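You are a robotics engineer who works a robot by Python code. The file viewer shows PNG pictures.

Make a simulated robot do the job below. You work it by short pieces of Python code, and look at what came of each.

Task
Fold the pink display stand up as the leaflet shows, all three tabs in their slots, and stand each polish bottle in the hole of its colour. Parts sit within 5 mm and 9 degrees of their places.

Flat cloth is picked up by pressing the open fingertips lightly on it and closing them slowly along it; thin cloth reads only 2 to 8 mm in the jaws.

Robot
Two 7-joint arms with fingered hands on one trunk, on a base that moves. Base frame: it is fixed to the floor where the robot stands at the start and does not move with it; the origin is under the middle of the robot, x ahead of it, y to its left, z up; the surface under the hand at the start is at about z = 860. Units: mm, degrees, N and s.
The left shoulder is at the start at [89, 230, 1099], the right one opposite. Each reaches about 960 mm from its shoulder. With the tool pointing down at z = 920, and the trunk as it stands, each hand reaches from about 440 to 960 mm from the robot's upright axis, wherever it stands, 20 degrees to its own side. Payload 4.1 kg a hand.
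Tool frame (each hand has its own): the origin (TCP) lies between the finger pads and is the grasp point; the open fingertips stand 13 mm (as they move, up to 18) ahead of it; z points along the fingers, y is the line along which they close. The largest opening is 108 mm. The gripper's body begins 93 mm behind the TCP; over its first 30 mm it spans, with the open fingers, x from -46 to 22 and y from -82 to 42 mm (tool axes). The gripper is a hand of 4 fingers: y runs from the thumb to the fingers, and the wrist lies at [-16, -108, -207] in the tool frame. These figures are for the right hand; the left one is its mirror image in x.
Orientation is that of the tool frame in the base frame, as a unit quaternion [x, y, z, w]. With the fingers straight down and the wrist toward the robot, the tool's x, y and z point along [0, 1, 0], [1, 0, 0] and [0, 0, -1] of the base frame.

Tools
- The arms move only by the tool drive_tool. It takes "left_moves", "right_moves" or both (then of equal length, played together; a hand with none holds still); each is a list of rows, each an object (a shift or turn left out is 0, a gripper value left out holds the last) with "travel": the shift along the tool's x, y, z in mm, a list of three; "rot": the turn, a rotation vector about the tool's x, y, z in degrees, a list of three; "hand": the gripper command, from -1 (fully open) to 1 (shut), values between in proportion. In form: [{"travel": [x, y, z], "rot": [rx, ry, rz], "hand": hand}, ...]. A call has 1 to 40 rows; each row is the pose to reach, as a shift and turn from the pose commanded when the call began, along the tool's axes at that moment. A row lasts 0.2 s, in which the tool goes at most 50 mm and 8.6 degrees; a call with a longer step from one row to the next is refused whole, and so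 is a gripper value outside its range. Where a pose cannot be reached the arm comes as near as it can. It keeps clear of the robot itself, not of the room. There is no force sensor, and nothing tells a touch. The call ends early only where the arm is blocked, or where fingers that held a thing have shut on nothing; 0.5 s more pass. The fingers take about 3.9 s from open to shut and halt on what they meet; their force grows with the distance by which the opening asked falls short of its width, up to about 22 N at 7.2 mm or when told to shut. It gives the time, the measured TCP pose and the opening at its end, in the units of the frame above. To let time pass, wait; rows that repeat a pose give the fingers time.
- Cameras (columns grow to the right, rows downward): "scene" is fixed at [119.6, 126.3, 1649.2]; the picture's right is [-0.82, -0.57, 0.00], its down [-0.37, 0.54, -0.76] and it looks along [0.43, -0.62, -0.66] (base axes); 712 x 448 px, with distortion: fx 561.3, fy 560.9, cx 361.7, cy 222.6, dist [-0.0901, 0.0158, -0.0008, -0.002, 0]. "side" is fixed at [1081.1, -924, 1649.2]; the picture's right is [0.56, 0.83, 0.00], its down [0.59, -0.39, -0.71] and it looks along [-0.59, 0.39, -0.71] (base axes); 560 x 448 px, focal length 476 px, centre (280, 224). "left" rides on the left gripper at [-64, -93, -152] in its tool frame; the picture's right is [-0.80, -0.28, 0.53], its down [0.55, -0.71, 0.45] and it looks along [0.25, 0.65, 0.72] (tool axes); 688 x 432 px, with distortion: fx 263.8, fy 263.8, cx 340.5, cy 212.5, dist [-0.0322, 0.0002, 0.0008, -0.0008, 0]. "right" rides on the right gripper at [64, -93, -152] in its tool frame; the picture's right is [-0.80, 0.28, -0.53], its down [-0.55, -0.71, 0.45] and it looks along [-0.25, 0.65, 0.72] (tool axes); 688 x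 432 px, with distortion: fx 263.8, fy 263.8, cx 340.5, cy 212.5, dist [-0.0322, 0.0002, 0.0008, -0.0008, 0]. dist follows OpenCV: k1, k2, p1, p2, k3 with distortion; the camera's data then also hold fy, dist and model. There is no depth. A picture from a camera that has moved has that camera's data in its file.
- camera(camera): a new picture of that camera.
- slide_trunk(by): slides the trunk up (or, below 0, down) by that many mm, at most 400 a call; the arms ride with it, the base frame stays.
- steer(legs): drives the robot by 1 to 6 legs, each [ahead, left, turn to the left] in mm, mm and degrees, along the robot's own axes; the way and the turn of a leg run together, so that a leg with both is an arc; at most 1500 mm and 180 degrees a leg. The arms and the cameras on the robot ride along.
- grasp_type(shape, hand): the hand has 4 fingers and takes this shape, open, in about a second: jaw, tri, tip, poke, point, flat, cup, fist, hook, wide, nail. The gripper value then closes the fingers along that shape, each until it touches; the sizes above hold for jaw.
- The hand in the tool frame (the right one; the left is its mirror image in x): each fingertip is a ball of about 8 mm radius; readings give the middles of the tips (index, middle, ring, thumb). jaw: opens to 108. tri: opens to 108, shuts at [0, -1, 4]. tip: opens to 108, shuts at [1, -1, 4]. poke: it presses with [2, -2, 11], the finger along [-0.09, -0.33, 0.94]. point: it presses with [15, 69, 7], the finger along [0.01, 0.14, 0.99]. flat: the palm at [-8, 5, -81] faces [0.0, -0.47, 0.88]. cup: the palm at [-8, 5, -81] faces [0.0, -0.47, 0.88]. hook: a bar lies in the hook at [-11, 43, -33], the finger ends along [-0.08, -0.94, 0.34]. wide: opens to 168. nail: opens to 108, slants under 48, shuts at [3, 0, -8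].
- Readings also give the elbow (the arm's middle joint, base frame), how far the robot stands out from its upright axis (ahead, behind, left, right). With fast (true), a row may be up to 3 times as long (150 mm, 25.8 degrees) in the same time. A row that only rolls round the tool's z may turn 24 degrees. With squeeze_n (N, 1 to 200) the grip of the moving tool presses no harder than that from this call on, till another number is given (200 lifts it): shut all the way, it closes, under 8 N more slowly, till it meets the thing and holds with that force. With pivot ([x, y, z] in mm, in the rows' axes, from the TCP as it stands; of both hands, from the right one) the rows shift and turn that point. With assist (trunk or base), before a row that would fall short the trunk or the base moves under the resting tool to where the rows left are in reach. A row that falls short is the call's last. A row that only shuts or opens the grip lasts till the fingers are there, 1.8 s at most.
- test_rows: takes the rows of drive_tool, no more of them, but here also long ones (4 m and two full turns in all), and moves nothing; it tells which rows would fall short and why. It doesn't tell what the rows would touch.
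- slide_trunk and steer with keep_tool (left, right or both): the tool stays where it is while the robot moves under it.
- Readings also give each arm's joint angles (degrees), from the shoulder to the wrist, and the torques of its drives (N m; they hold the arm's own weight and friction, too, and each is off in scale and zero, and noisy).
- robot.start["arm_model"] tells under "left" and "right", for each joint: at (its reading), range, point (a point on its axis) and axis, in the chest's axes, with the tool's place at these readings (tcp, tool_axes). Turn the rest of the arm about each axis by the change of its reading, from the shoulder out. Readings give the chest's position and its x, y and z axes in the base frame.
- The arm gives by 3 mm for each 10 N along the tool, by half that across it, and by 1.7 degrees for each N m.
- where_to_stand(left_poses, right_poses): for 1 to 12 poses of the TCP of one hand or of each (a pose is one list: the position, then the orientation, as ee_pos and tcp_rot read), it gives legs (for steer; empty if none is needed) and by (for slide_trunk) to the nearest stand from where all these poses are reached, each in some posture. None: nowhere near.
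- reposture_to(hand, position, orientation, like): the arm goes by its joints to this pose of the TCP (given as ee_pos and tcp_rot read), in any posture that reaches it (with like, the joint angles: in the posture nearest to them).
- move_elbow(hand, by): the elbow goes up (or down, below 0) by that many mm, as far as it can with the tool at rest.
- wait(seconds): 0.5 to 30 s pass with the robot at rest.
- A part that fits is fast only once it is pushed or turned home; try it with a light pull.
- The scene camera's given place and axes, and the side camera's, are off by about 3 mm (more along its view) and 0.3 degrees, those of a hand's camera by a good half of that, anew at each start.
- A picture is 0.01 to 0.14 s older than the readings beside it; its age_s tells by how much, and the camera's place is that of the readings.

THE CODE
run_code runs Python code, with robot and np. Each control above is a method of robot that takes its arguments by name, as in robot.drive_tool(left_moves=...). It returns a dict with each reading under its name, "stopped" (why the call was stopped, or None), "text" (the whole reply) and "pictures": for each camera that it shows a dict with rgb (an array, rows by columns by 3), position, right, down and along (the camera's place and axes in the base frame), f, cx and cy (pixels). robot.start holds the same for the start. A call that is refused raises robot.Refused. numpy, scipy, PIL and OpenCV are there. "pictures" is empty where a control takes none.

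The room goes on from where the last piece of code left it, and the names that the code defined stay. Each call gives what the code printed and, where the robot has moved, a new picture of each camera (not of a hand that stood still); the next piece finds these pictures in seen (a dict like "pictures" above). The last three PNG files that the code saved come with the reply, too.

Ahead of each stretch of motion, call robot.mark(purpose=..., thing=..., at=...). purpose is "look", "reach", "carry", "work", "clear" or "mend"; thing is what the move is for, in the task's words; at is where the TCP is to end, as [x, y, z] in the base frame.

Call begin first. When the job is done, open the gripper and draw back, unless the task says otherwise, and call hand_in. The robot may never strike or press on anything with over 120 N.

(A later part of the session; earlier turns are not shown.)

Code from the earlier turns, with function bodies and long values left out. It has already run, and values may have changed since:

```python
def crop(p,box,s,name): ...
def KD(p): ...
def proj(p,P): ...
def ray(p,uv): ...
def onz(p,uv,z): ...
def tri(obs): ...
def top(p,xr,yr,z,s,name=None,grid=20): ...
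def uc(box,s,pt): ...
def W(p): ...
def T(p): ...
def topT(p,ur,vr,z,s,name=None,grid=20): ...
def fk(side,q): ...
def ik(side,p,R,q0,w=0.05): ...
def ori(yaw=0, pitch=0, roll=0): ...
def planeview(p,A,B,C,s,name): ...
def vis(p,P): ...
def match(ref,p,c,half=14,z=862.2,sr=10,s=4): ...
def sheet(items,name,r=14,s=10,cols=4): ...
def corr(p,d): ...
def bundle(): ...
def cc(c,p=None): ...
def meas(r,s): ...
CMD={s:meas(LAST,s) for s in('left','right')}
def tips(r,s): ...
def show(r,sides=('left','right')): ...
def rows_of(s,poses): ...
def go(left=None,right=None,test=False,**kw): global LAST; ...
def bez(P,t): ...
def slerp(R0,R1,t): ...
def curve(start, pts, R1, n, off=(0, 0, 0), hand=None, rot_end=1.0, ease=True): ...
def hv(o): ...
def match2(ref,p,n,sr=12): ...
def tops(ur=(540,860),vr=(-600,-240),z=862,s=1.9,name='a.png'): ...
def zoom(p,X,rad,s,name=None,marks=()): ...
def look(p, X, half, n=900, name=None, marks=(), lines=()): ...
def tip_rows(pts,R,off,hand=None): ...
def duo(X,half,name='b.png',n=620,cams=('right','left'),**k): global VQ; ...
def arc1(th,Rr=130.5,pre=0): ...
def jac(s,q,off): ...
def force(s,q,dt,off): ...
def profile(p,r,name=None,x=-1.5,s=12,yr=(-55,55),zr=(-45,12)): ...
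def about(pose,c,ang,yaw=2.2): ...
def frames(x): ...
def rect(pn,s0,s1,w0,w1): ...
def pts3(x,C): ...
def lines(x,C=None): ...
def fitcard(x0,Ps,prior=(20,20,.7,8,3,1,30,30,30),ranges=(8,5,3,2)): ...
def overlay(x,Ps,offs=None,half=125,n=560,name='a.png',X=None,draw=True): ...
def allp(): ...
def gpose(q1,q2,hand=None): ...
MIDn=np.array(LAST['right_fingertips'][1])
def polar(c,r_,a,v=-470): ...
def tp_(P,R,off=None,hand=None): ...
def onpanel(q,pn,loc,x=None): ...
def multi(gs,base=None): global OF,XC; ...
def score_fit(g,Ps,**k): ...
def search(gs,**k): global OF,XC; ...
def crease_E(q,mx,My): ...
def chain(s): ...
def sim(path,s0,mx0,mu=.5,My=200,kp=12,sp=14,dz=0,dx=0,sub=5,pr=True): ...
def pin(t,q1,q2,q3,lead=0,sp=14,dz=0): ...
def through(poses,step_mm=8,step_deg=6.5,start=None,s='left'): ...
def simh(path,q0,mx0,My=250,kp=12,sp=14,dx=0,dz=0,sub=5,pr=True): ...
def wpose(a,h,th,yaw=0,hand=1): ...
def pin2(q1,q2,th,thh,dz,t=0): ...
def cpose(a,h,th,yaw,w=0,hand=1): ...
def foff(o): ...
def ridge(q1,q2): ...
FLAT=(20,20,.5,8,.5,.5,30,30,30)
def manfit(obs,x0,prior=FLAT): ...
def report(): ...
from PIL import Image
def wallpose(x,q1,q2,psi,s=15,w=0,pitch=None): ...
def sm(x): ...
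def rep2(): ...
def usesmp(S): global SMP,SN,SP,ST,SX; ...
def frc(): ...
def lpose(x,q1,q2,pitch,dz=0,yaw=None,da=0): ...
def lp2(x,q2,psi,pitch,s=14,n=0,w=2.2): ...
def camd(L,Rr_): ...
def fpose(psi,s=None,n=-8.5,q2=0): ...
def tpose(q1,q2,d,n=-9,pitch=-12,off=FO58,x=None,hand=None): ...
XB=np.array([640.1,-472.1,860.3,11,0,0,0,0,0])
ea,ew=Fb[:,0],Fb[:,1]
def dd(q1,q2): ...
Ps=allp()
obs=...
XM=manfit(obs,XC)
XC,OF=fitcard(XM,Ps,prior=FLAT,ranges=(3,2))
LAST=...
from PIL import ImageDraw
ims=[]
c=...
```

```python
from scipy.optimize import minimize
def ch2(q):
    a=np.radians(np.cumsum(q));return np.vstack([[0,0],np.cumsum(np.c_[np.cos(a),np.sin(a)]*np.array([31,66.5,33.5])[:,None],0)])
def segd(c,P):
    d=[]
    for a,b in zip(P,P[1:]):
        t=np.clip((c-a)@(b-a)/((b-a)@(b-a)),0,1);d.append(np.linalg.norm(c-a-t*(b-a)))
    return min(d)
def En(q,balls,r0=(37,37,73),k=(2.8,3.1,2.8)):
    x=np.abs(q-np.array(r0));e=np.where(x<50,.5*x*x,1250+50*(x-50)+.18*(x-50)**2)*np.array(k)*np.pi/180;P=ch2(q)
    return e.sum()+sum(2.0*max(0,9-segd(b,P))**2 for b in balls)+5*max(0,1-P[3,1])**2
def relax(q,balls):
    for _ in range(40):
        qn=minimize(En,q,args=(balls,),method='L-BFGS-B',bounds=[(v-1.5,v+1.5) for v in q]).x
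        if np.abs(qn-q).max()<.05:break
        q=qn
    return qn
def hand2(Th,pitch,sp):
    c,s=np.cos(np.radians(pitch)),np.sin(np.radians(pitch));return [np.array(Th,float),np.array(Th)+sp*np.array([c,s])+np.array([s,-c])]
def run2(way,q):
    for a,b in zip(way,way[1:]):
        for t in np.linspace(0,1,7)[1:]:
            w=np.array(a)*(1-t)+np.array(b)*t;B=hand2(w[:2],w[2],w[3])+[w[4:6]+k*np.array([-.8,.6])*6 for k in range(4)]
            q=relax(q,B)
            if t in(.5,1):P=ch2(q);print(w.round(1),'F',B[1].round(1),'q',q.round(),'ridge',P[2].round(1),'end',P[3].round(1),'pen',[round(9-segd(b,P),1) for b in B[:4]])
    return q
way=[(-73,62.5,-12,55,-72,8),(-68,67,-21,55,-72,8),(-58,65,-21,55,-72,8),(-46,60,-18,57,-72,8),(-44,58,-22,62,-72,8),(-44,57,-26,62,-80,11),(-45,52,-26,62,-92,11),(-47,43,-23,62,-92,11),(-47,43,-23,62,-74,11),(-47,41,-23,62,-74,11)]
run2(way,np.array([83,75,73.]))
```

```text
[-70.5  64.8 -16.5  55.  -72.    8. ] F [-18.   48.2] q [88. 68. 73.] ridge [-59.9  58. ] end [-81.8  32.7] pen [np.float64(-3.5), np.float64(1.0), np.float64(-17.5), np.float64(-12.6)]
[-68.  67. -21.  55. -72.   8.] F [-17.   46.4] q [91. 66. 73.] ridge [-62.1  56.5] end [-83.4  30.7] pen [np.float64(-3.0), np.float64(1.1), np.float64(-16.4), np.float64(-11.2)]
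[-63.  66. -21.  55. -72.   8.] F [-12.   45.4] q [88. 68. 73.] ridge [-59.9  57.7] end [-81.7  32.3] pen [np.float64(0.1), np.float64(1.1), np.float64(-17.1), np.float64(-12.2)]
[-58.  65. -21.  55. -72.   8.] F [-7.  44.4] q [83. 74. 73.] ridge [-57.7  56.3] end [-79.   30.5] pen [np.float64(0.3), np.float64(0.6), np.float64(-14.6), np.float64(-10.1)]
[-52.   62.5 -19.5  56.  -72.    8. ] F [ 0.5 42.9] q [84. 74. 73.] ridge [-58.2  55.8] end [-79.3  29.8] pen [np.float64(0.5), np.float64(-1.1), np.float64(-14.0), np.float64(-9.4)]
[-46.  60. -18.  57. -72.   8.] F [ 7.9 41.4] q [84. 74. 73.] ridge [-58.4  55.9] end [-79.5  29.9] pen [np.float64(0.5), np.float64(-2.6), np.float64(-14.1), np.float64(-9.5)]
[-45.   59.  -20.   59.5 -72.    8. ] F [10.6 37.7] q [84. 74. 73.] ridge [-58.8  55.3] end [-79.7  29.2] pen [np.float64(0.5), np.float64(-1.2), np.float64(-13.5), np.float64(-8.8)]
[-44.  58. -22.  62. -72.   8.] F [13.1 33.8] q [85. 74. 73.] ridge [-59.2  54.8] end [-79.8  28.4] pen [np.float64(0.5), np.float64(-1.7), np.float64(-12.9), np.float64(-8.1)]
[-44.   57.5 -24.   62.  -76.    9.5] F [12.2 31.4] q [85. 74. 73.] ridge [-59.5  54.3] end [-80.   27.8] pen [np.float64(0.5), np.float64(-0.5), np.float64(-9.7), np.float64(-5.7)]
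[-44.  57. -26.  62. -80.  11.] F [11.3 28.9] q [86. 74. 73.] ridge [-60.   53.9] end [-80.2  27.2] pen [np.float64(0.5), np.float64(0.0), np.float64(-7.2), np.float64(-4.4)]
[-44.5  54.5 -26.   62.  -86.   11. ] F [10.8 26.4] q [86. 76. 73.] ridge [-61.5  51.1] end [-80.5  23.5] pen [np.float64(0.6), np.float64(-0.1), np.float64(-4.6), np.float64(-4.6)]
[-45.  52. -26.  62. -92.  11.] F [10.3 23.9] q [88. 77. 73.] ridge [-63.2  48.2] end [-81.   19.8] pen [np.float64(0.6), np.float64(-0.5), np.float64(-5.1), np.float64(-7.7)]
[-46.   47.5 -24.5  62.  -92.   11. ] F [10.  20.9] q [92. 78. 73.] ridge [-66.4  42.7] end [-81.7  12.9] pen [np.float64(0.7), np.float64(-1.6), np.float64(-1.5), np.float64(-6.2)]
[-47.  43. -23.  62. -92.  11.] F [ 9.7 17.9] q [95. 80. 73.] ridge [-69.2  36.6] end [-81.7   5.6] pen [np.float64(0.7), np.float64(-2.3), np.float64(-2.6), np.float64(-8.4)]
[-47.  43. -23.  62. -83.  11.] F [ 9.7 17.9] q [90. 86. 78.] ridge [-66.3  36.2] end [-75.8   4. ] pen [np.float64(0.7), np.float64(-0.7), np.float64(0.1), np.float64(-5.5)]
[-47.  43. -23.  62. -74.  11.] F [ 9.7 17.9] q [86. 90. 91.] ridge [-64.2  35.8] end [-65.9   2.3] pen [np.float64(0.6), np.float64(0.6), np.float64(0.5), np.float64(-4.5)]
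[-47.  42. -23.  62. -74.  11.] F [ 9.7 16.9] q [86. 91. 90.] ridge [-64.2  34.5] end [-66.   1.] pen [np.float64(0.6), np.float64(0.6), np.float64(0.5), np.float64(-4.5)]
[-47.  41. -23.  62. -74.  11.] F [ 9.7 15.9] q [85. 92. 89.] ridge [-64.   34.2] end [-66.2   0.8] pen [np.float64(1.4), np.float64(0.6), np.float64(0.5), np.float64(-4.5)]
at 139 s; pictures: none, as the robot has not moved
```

```python
XB=np.array([639.9,-471.8,860.2,11.3,0,0,0,0,0]);Fb=frames(XB)[0][1];ea,ew=Fb[:,0],Fb[:,1]
TH=np.array([1.5,-31,7.])
def thp(a,h,pitch,w=1,hand=None):
    R=ori(XB[3],pitch);return (XB[:3]+Fb@np.array([a,w,h])-R@TH,R,hand)
print(((CMD['left'][0]+CMD['left'][1]@TH-XB[:3])@Fb).round(1))
Lr=[thp(-73.5,63,-15),thp(-69,66,-20),thp(-63,65.5,-21),thp(-57,64,-21),thp(-51,61.5,-19,hand=hv(48)),thp(-46,59.5,-18,hand=hv(48)),thp(-44,58.5,-19),thp(-43.5,57.5,-22),thp(-43.5,57,-24)]
robot.mark(purpose='work',thing='pink display stand: hold the top down and back the back wall',at=W(Lr[-1][0]).tolist())
r=go(left=Lr)
Ps=allp()
XC,OF=fitcard(np.r_[XB[:6],86,74,73],Ps,prior=FLAT,ranges=(5,3,2));overlay(XC,Ps,OF);report();frc()
duo(XB[:3]-ea*55+[0,0,25],105,cams=('right','left','scene','side'),n=600)
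```

```text
[-75.7   1.6  60.2]
t 141.1 stopped None
left tcp [ 629.03 -475.35  915.4 ] err [ 1.13 -0.64  4.41] rot err [ 0.13 -0.48 -0.08] open 47.1
  tips tool [[-8.9, 27.6, 3.8], [9.2, 28.7, 3.0], [27.4, -7.8, -62.0], [2.5, -33.7, 3.0]]
  tips [[654.1, -479.4, 900.9], [651.9, -461.4, 901.2], [640.9, -445.1, 975.4], [597.1, -479.1, 926.1]]
  q [103.4, 38.9, -95.4, 70.0, -79.9, 76.9, -105.9] tau [19.04, 4.08, 8.12, -0.85, 0.9, 0.19, 0.29] elbow [ 472. -159. 1203.]
card [ 639.43 -471.94  860.59   11.24    0.52    0.36   81.61   72.22   77.3 ] {'scene': (74, [-0.0, 0.0, -0.0]), 'side': (90, [0.2, 0.0, -0.1]), 'left': (117, [-0.5, -0.9, 0.3]), 'right': (88, [-0.5, 0.7, -0.0])}
right [[-91.1, 33.4, 20.1], [-75.0, 14.8, 9.3], [-74.4, -11.3, 9.8], [-138.0, 16.2, 30.9]]
left [[13.3, -10.0, 40.3], [14.6, 8.1, 40.4], [7.8, 26.8, 114.6], [-42.4, 1.6, 65.9]]
chain [[-84.5, 0.0], [0.0, 0.0], [4.5, 30.7], [-55.2, 60.0], [-76.2, 33.9]]
left [2.7 1.9 7.4]
right [1.  0.5 0.9]
at 141 s; pictures: scene, left, side, a.png, b.png
```

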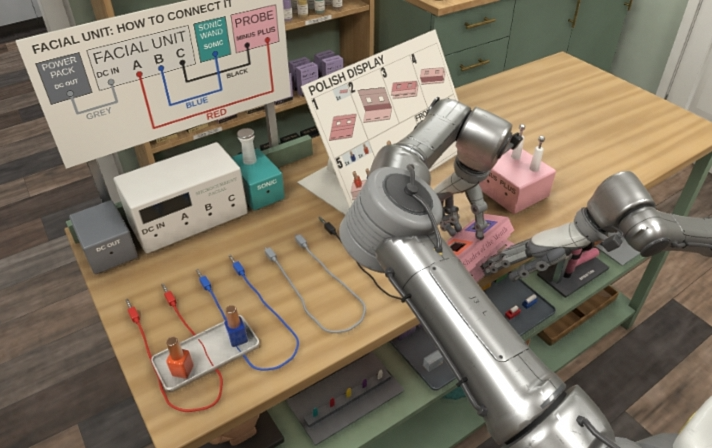

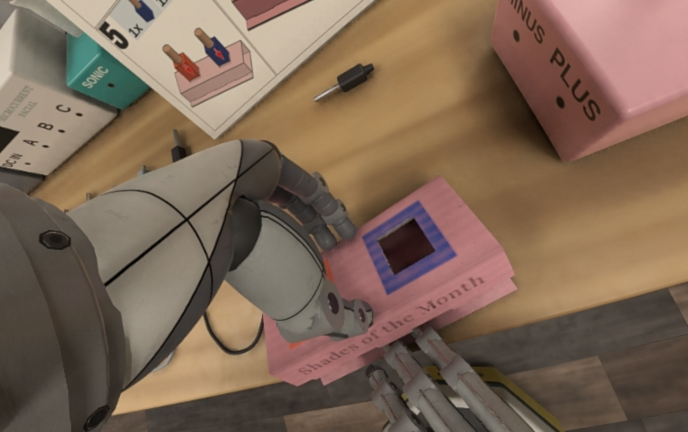

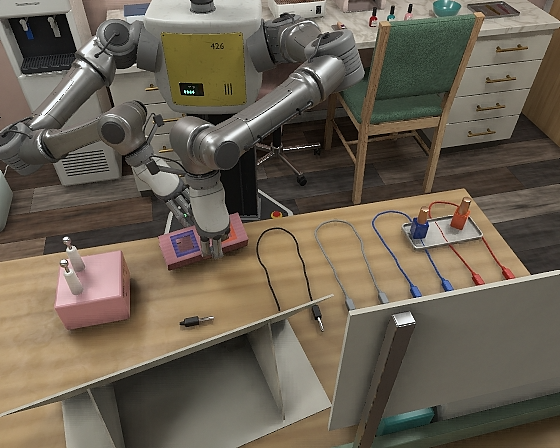

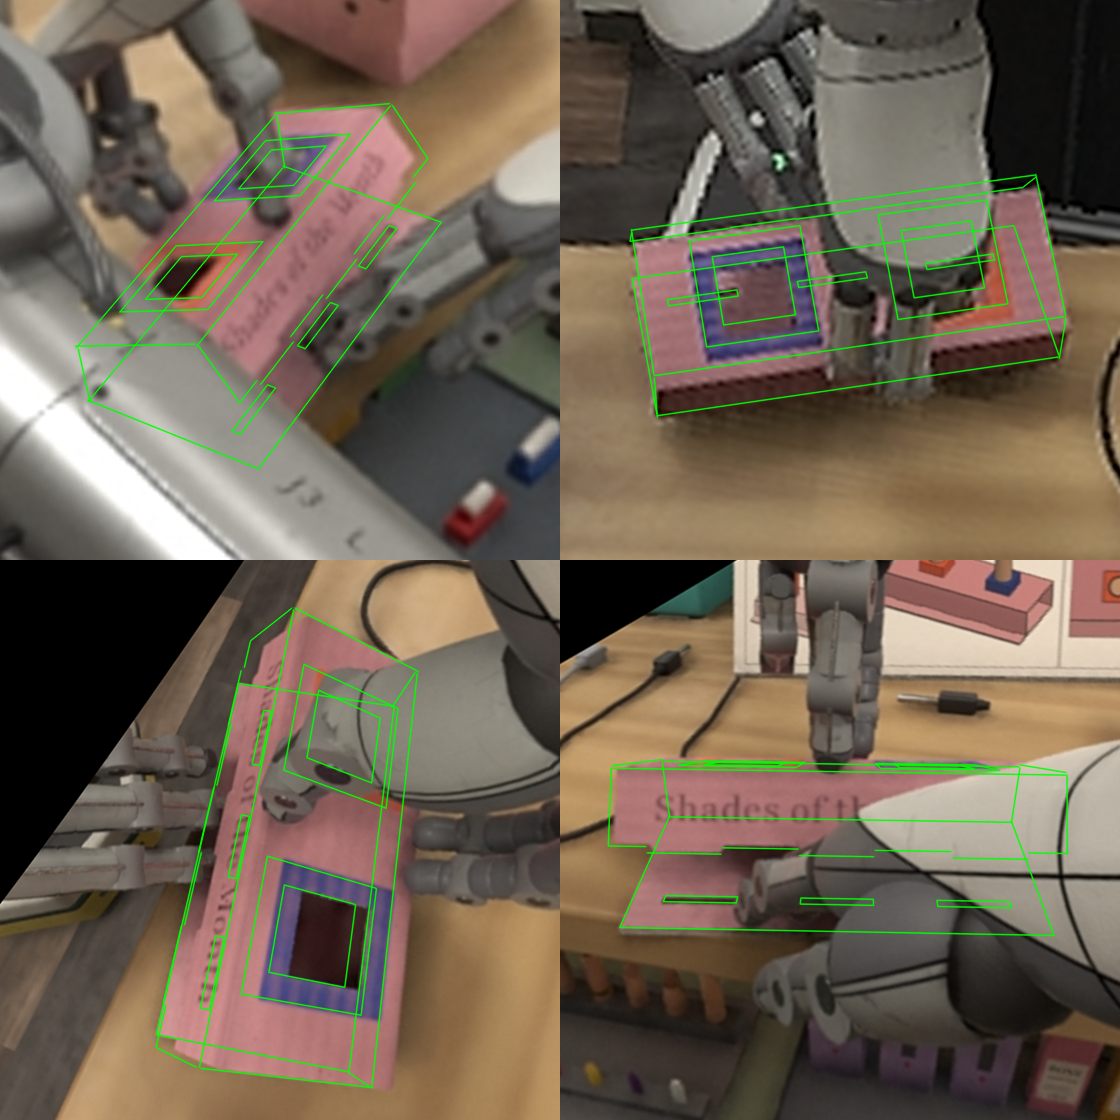

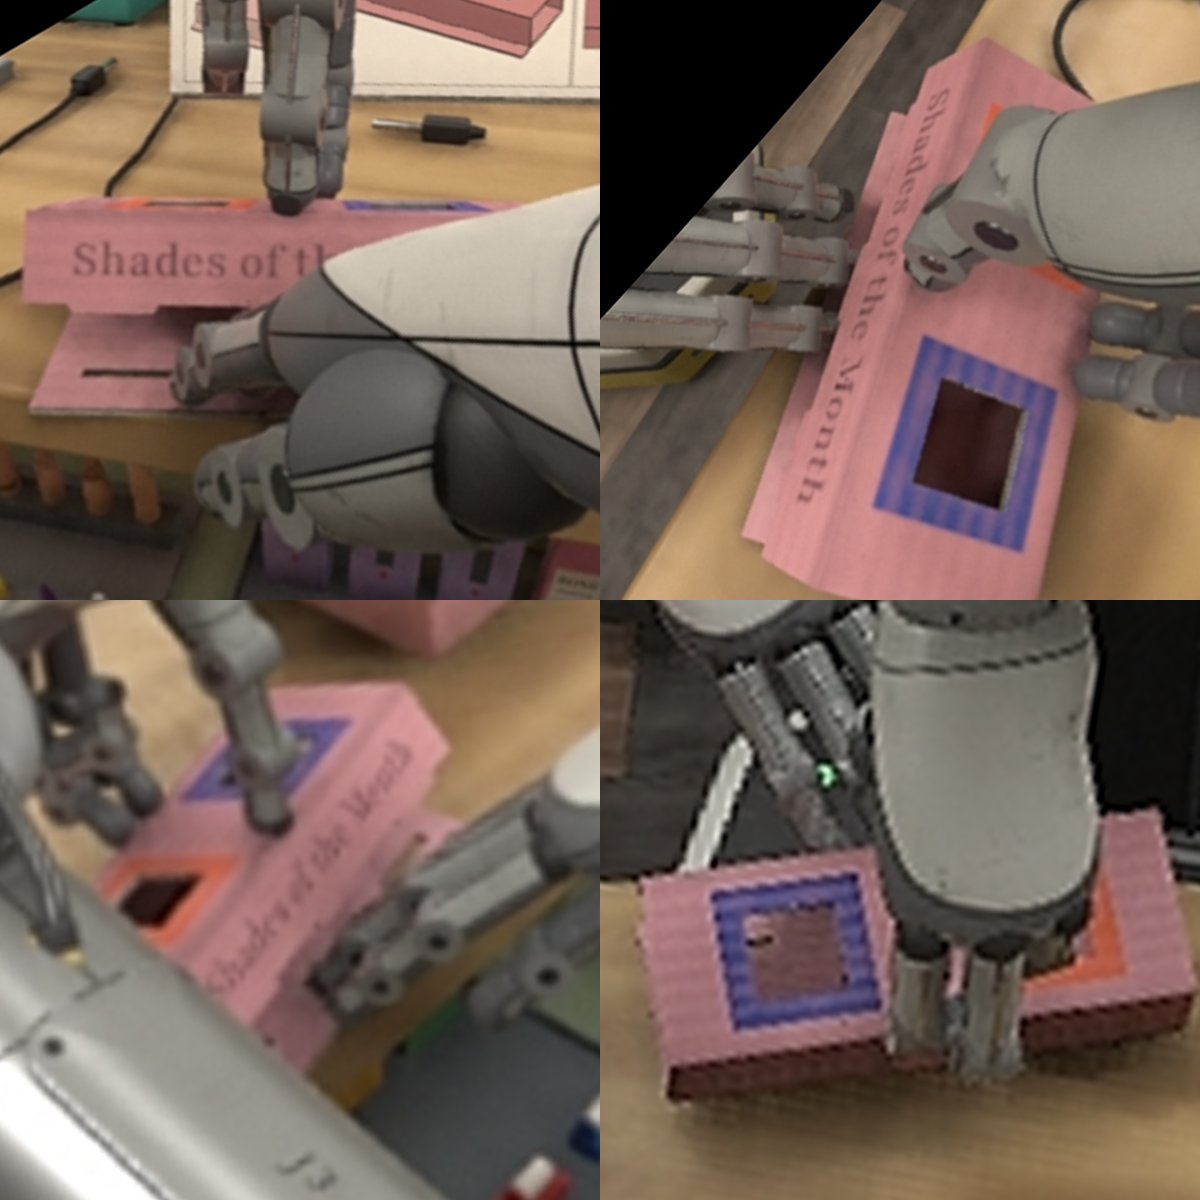

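```python
search([np.r_[XB[:6],q1,th-q1,74] for q1 in(62,68,73) for th in(152,156)],prior=FLAT,ranges=(4,3,2));report();rep2()
```

```text
[400, 399, 397, 396, 363, 363]
card [ 640.3  -471.94  860.29   11.28    0.87    0.01   72.91   82.34   67.97] {'scene': (73, [-0.2, 0.0, -0.1]), 'side': (112, [0.5, -0.0, -0.4]), 'left': (120, [-1.3, -0.9, 1.3]), 'right': (95, [-0.7, 1.1, 0.6])}

right [[-91.8, 33.5, 21.2], [-75.8, 15.0, 10.2], [-75.1, -11.2, 10.5], [-138.6, 16.3, 32.2]]
left [[12.7, -10.0, 40.4], [14.0, 8.0, 40.7], [7.6, 26.2, 115.0], [-42.8, 1.4, 66.5]]
chain [[-84.5, 0.0], [0.0, 0.0], [9.1, 29.6], [-51.3, 57.5], [-75.7, 34.5]]
right in back wall [[-6.7, 33.5, 94.0], [-12.5, 15.0, 75.4], [-12.1, -11.2, 74.9], [-10.0, 16.3, 142.0]]
left in front wall [[-34.9, -10.0, 56.2], [-36.1, 8.0, 56.9], [-82.3, 26.2, -1.6], [-12.3, 1.4, -0.7]]
creases [[640.3, -471.9, 860.3], [648.8, -470.3, 890.1], [589.2, -482.2, 917.0]] dirs [ 73.8 156.1 224.1]
at 141 s; pictures: a.png
```

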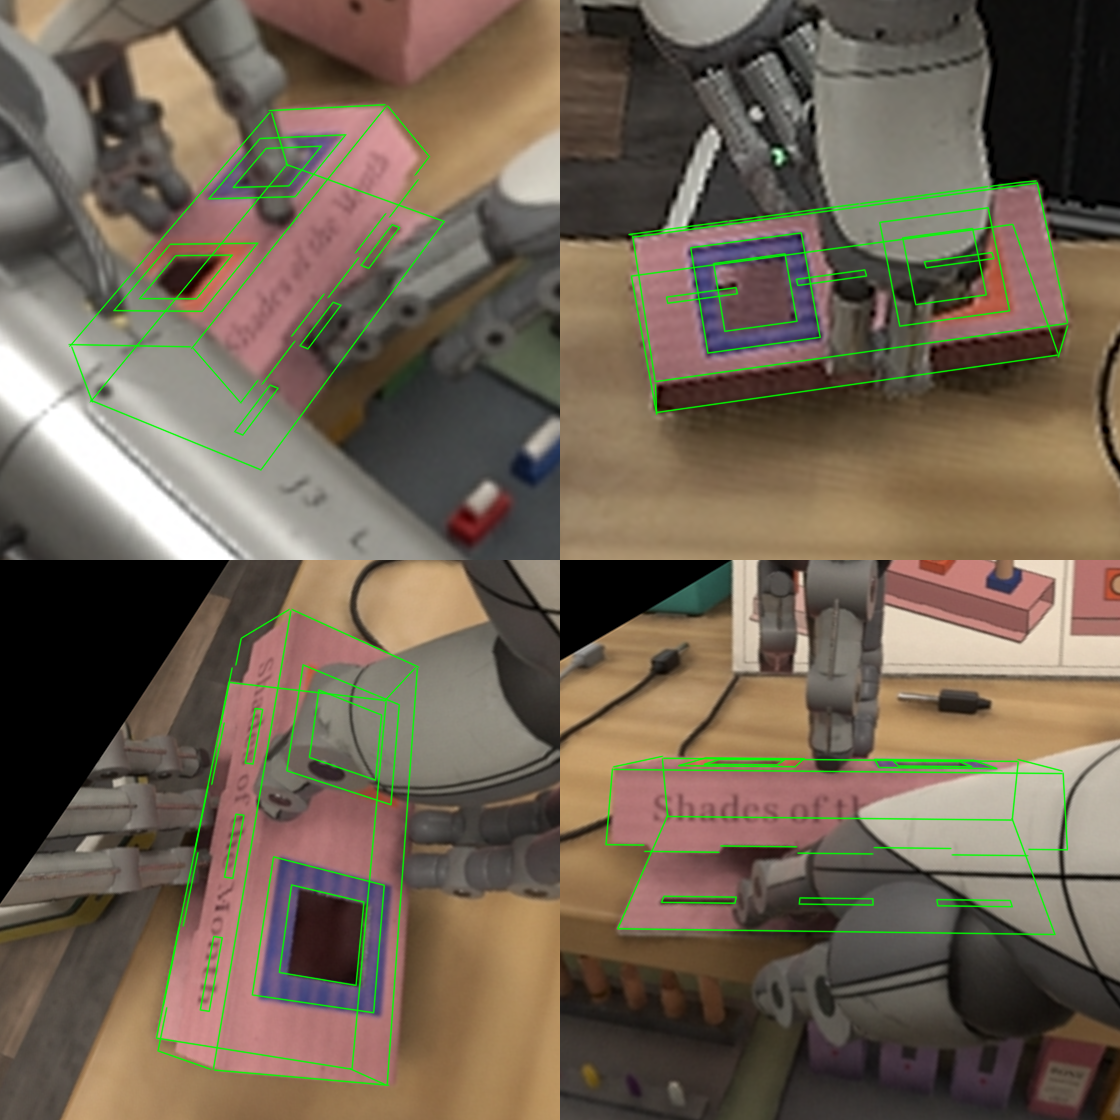

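```python
def thp(a,h,pitch,o=58,w=1,hand=None):
    R=ori(XB[3],pitch);return (XB[:3]+Fb@np.array([a,w,h])-R@np.array([1.5,-7-o/2,7.]),R,hand)
H=hv(59)
Lr=[thp(-44,57.5,-19,48),thp(-45.5,57.5,-15,48),thp(-47.5,57.5,-14,53,hand=H),thp(-49,57.5,-15,58,hand=H),thp(-50,57.5,-18,59),thp(-50.5,57.5,-22,59),thp(-50.5,57.5,-25,59)]
robot.mark(purpose='mend',thing='pink display stand: fingers behind the back wall',at=W(Lr[-1][0]).tolist())
r=go(left=Lr)
Ps=allp()
search([np.r_[XB[:6],q1,th-q1,73] for q1 in(74,80,86,92) for th in(158,162)],prior=FLAT,ranges=(4,3,2));report();frc()
```

```text
t 143.8 stopped None
left tcp [ 626.28 -475.44  910.8 ] err [ 0.46 -0.32  2.18] rot err [-0.34  0.26 -0.06] open 59.5
  tips tool [[-9.2, 37.4, 4.6], [8.8, 36.6, 3.7], [26.9, -8.7, -59.9], [3.4, -38.7, 2.5]]
  tips [[659.3, -478.4, 890.7], [655.5, -460.8, 891.8], [638.4, -445.3, 968.5], [590.2, -479.1, 925.1]]
  q [102.4, 38.9, -94.8, 69.7, -79.1, 77.1, -106.5] tau [22.85, 6.97, 9.38, -2.17, 0.32, -0.1, 0.31] elbow [ 473. -159. 1198.]
[426, 425, 425, 425, 425, 425, 424, 424]
card [ 639.51 -472.3   860.08   11.15   -0.26    0.43   80.     78.16   74.19] {'scene': (90, [-0.1, -0.0, -0.1]), 'side': (92, [0.1, 0.1, -0.0]), 'left': (144, [-0.3, -0.1, -0.7]), 'right': (100, [0.1, -0.1, -1.3])}

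right [[-91.1, 33.5, 19.3], [-74.9, 15.0, 8.8], [-74.6, -11.2, 9.7], [-138.1, 16.3, 29.5]]
left [[18.1, -9.5, 30.8], [17.8, 8.5, 31.7], [3.6, 27.5, 108.3], [-49.9, 3.4, 64.7]]
chain [[-84.5, 0.0], [0.0, 0.0], [5.4, 30.5], [-56.3, 55.3], [-76.8, 28.7]]
left [-0.2  0.2  1.8]
right [0.1 0.4 1.4]
at 144 s; pictures: scene, left, side, a.png
```

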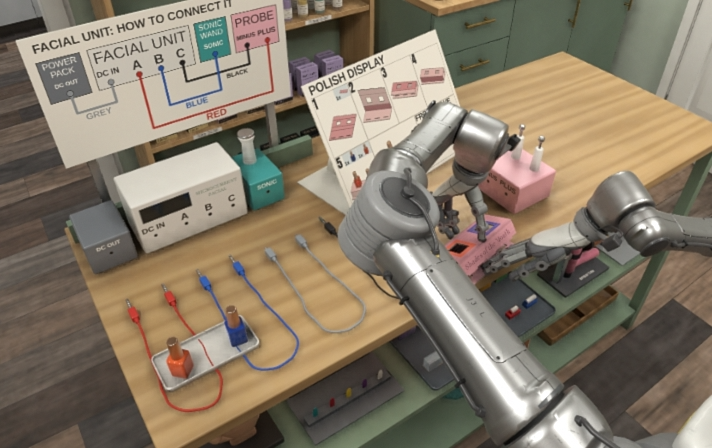

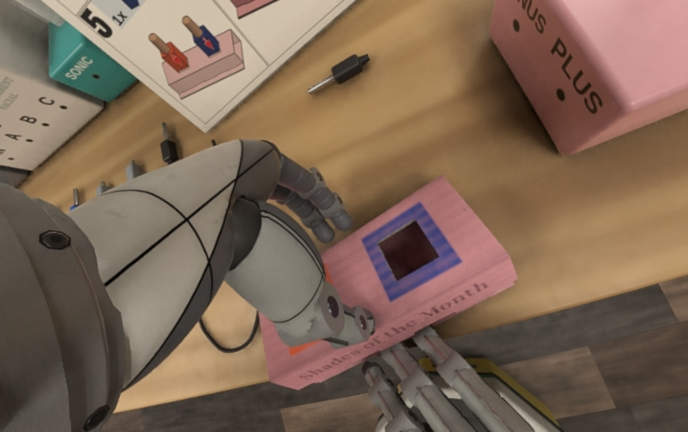

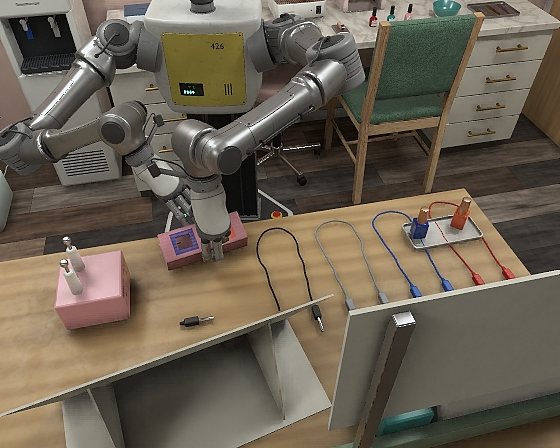

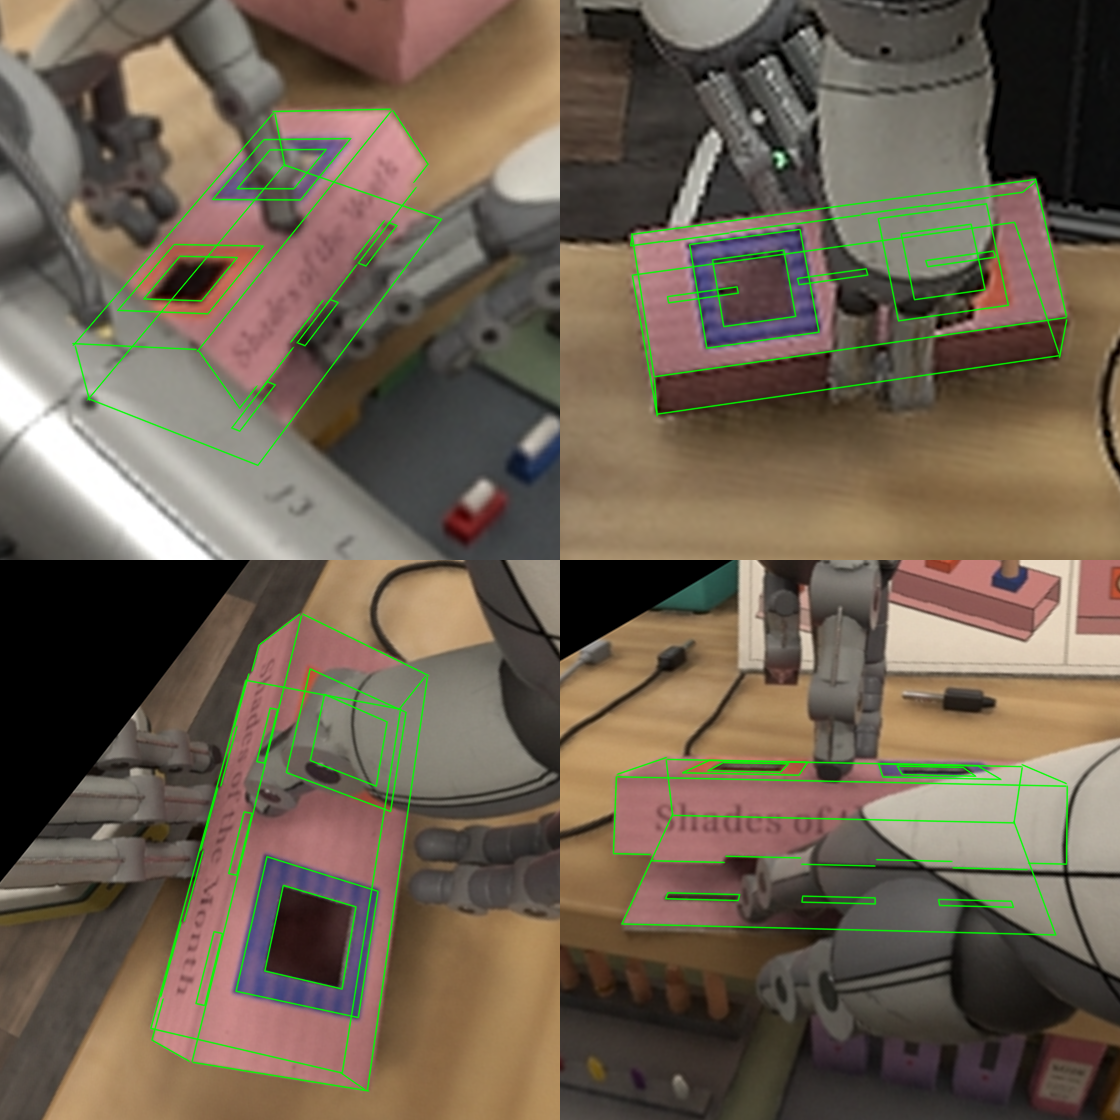

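```python
XB=np.array([639.8,-472,860.2,11.25,0,0,0,0,0]);Fb=frames(XB)[0][1];ea,ew=Fb[:,0],Fb[:,1]
tip0=(CMD['right'][0]+CMD['right'][1]@MIDn-XB[:3])@Fb;print(tip0)
Rt4=ori(32,-8,12)
def rp(a,h,w=14,R=None): R=Rt4 if R is None else R;return (XB[:3]+Fb@np.array([a,w,h])-R@MIDn,R,None)
Rr=[rp(-76,9,14.5),rp(-79,13.5),rp(-87,14),rp(-94,14),rp(-96,13.5),rp(-96,13),rp(-95,13)]
Lr=[thp(-50.5,57,-25,59),thp(-50.5,56,-25,59),thp(-51.5,54,-24.5,59),thp(-53,50,-23.5,59),thp(-55,45.5,-22,59),thp(-56.5,42,-21,59),thp(-57,40,-20,59)]
go(left=Lr,right=Rr,test=True)
robot.mark(purpose='work',thing='pink display stand: bring the front wall down',at=W(Lr[-1][0]).tolist())
r=go(left=Lr,right=Rr)
Ps=allp()
search([np.r_[XB[:6],q1,th-q1,73] for q1 in(80,86,92,98) for th in(172,176)],prior=FLAT,ranges=(4,3,2));report();frc()
duo(XB[:3]-ea*55+[0,0,20],105,cams=('right','left','scene','side'),n=600)
```

```text
[-74.89  14.3    4.1 ]
every row is in reach
left fingertips at the last pose, as now bent (base frame): [[439.0, -682.0, 878.0], [442.0, -664.0, 878.0], [425.0, -643.0, 954.0], [372.0, -657.0, 905.0]]
right fingertips at the last pose, as now bent (base frame): [[323.0, -619.0, 884.0], [336.0, -640.0, 872.0], [332.0, -665.0, 874.0], [274.0, -628.0, 895.0]]
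t 145.7 stopped None
left tcp [ 620.25 -475.08  895.2 ] err [0.27 1.38 0.91] rot err [-0.14 -0.02  0.06] open 58.1
  tips tool [[-9.2, 37.4, 4.6], [8.8, 36.6, 3.7], [26.9, -8.7, -59.9], [4.2, -36.7, 2.1]]
  tips [[655.0, -477.6, 878.1], [651.0, -460.0, 879.2], [627.0, -446.1, 954.4], [584.9, -477.8, 905.8]]
  q [103.5, 39.0, -96.6, 75.2, -84.4, 74.3, -99.9] tau [22.56, 6.32, 9.58, -2.43, 0.46, -0.06, 0.19] elbow [ 473. -159. 1205.]
right tcp [ 435.47 -526.4   871.1 ] err [-1.34 -1.26  0.04] rot err [-0.49 -0.15  0.19] open 0.0
  tips tool [[13.1, 104.3, -25.7], [-11.3, 114.5, -21.3], [-34.2, 104.6, -25.4], [13.7, 53.4, -30.0]]
  tips [[522.1, -462.9, 883.9], [541.8, -477.7, 873.3], [545.8, -502.7, 874.2], [480.1, -489.6, 895.4]]
  q [54.8, 46.3, -44.5, 135.0, 69.2, -84.4, 48.9] tau [20.81, 5.77, 6.47, 0.66, -1.23, 0.58, 0.0] elbow [ 244. -892.  952.]
[414, 414, 414, 413, 413, 413, 412, 412]
card [ 645.51 -471.65  861.27   11.31    1.05   -0.01  106.22   71.01   77.96] {'scene': (106, [0.2, -0.1, 0.2]), 'side': (107, [0.0, -0.0, 0.0]), 'left': (136, [0.1, 0.2, 0.9]), 'right': (65, [-1.4, 0.5, -0.0])}

right [[-118.8, 32.8, 24.8], [-102.6, 14.4, 14.0], [-103.6, -10.9, 14.8], [-165.0, 14.9, 37.1]]
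left [[8.4, -7.6, 16.7], [8.0, 10.4, 17.8], [-11.4, 28.6, 93.4], [-59.8, 5.8, 45.6]]
chain [[-84.5, 0.0], [0.0, 0.0], [-8.7, 29.8], [-75.1, 33.0], [-83.6, 0.6]]
left [0.3 0.3 1.7]
right [-0.8 -0.4 -2.8]
at 146 s; pictures: scene, right, left, side, a.png, b.png
```

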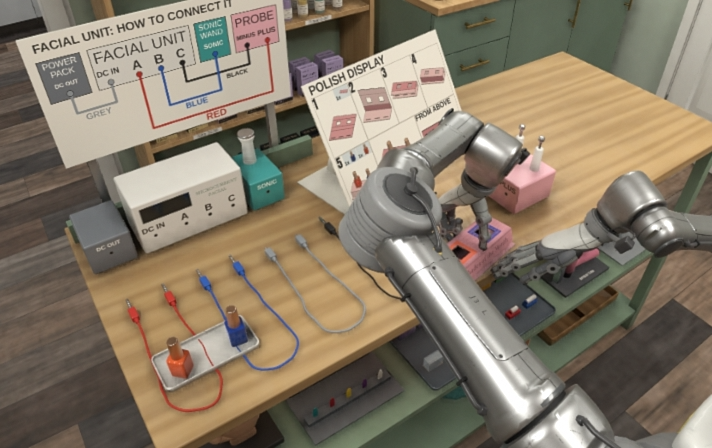

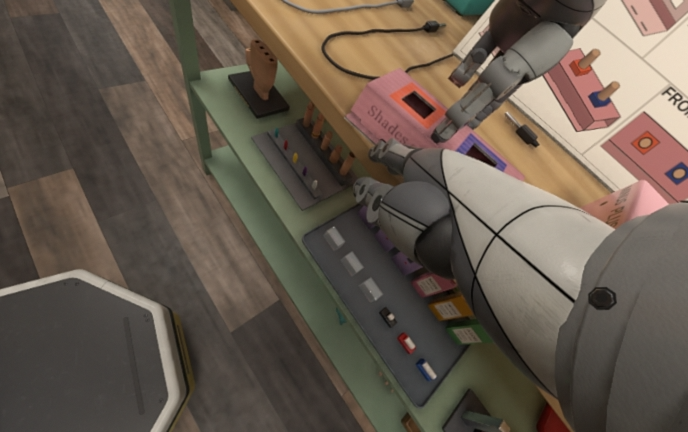

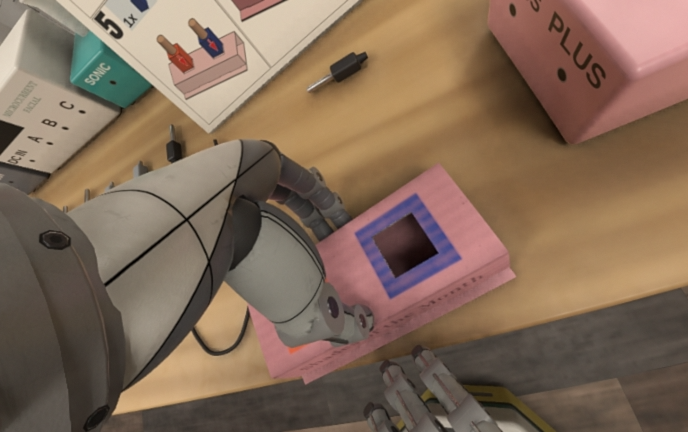

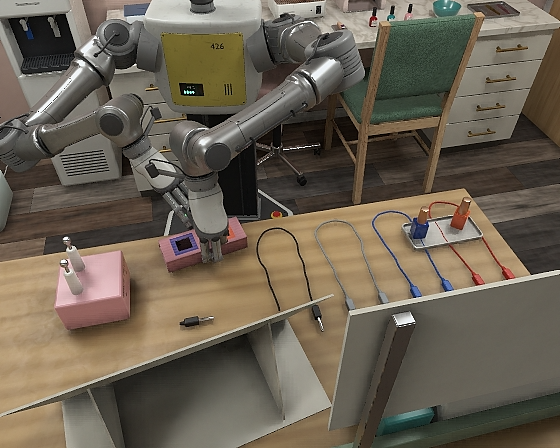

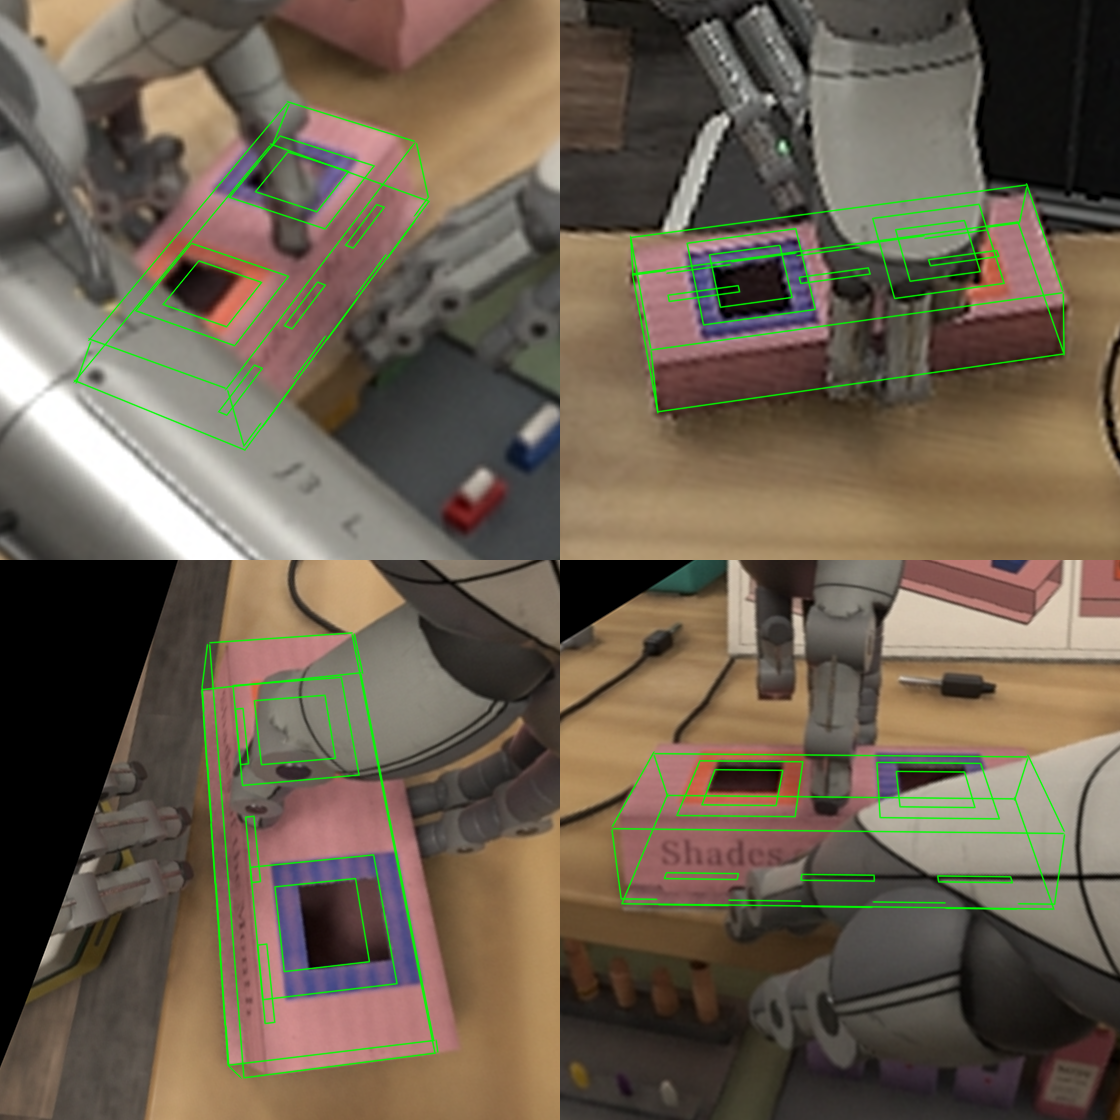

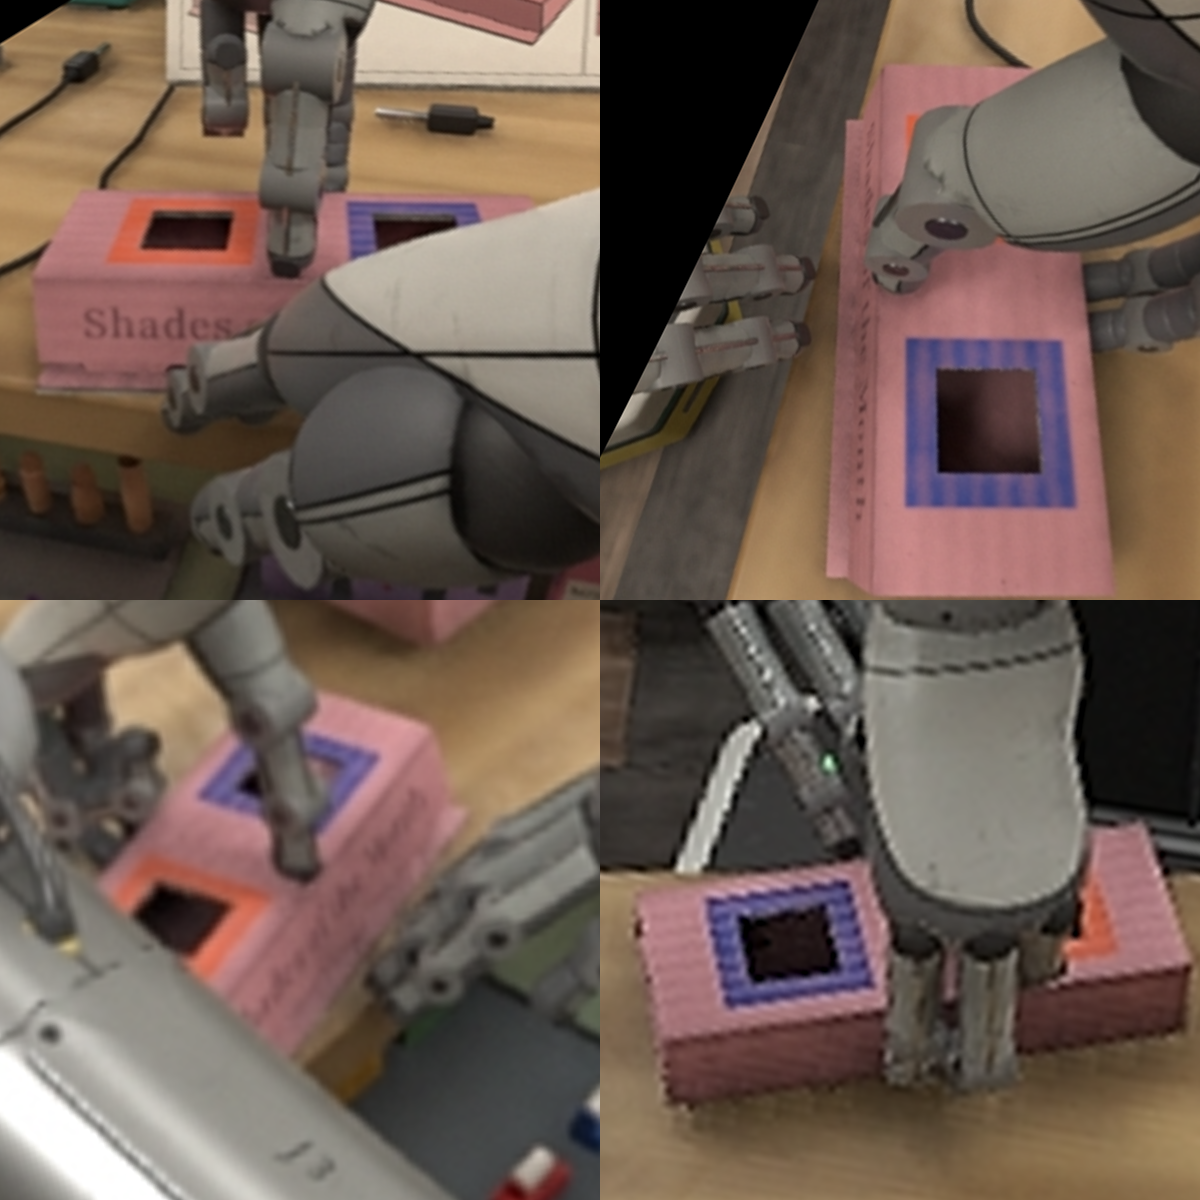

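```python
obs=[(VQ['side'],(36,289),3,0,-90),(VQ['side'],(544,224),3,0,90),(VQ['side'],(64,440),2,0,-90),(VQ['side'],(588,365),2,0,90),(VQ['side'],(68,502),1,0,-90),(VQ['side'],(581,430),1,0,90),
(VQ['left'],(274,594),3,0,-90),(VQ['left'],(248,579),3,31,-90),(VQ['left'],(227,576),0,-84.5,-90),(VQ['left'],(284,66),3,0,90),(VQ['left'],(262,120),3,31,90),(VQ['left'],(246,122),0,-84.5,90),(VQ['left'],(514,592),2,0,-90),
(VQ['left'],(307,339),2,57.6,-17.4),(VQ['left'],(305,506),2,57.6,-66),(VQ['left'],(477,507),2,9,-66),(VQ['left'],(463,341),2,9,-17.4),
(VQ['right'],(34,277),3,0,90),(VQ['right'],(39,361),3,31,90),(VQ['right'],(38,387),0,-84.5,90),(VQ['right'],(80,191),2,0,90),(VQ['right'],(107,262),2,57.6,66),(VQ['right'],(251,264),2,57.6,17.4),(VQ['right'],(133,199),2,9,66),
(VQ['scene'],(466,214),0,-84.5,-90),(VQ['scene'],(431,129),3,0,-90)]
XM=manfit(obs,np.r_[XB[:6],88,88,73]);XC=XM;overlay(XC,Ps,None);report()
```

```text
[ 645.55 -471.4   860.2    11.52    0.39   -0.24   91.38   85.95   74.1 ] [1.1  0.48 0.21 1.14 0.41 1.7  0.39 0.23 0.48 0.46 1.56 0.05 0.63 0.24 0.83 1.22 1.57 0.38 0.92 0.16 0.77 1.05 0.04 1.39 1.03 0.63]
right [[-119.1, 32.9, 24.6], [-102.8, 14.5, 13.9], [-103.8, -10.8, 14.7], [-165.5, 15.1, 36.4]]
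left [[8.1, -8.0, 17.8], [7.8, 10.0, 19.0], [-12.5, 28.1, 94.4], [-60.4, 5.6, 46.0]]
chain [[-84.5, 0.0], [0.0, 0.0], [-0.7, 31.0], [-67.2, 34.1], [-77.8, 2.3]]
at 146 s; pictures: a.png
```

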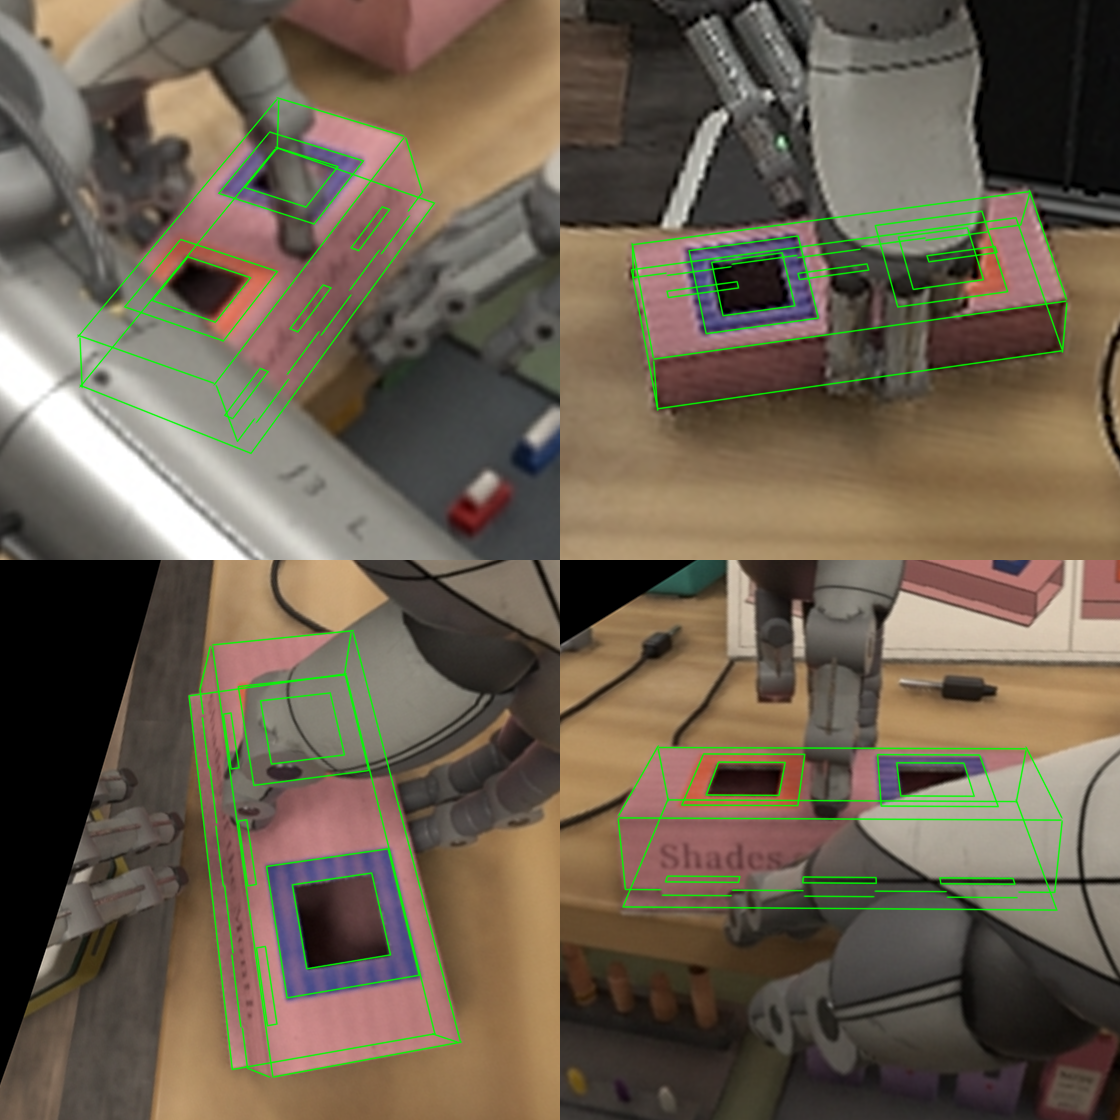

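```python
LP=CMD['left']
XB=np.array([645.55,-471.4,860.2,11.45,0,0,0,0,0]);Fb=frames(XB)[0][1];ea,ew=Fb[:,0],Fb[:,1]
print(((CMD['right'][0]+CMD['right'][1]@MIDn-XB[:3])@Fb).round(1))
Rt4=ori(33,-8,12)
Rr=[rp(a,12.5,14.5) for a in(-97,-91,-86,-82,-79,-77,-75.5)]
robot.mark(purpose='work',thing='pink display stand: push the tabs over the slots',at=W(Rr[-1][0]).tolist())
r=go(right=Rr)
Ps=allp();frc()
duo(XB[:3]-ea*55+[0,0,20],112,cams=('right','left','scene','side'),n=600)
XC=np.r_[XB[:6],88,89,90];overlay(XC,Ps,None);report()
```

```text
[-100.7   14.9   13. ]
t 147.7 stopped None
right tcp [ 462.04 -522.52  869.6 ] err [-0.4  -0.15 -0.96] rot err [-0.48 -0.05 -0.07] open 0.0
  tips tool [[13.1, 104.3, -25.7], [-12.0, 113.5, -20.3], [-36.2, 103.9, -25.3], [13.7, 53.4, -30.0]]
  tips [[547.9, -457.9, 882.2], [567.1, -473.5, 870.7], [572.5, -499.4, 872.1], [506.3, -485.1, 893.8]]
  q [56.4, 44.4, -45.2, 129.8, 69.9, -83.4, 45.2] tau [21.28, 6.26, 7.0, 0.9, -1.33, 0.82, -0.04] elbow [ 253. -882.  956.]
left [1.4 0.8 1.3]
right [-0.6 -0.3 -4. ]
right [[-93.0, 32.6, 22.0], [-77.3, 13.5, 10.5], [-77.1, -12.9, 11.9], [-139.2, 14.2, 33.6]]
left [[8.4, -7.9, 17.8], [8.0, 10.1, 18.9], [-12.7, 28.4, 94.1], [-60.7, 4.8, 44.6]]
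chain [[-84.5, 0.0], [0.0, 0.0], [1.1, 31.0], [-65.3, 34.5], [-67.1, 1.0]]
at 148 s; pictures: scene, right, side, b.png, a.png
```

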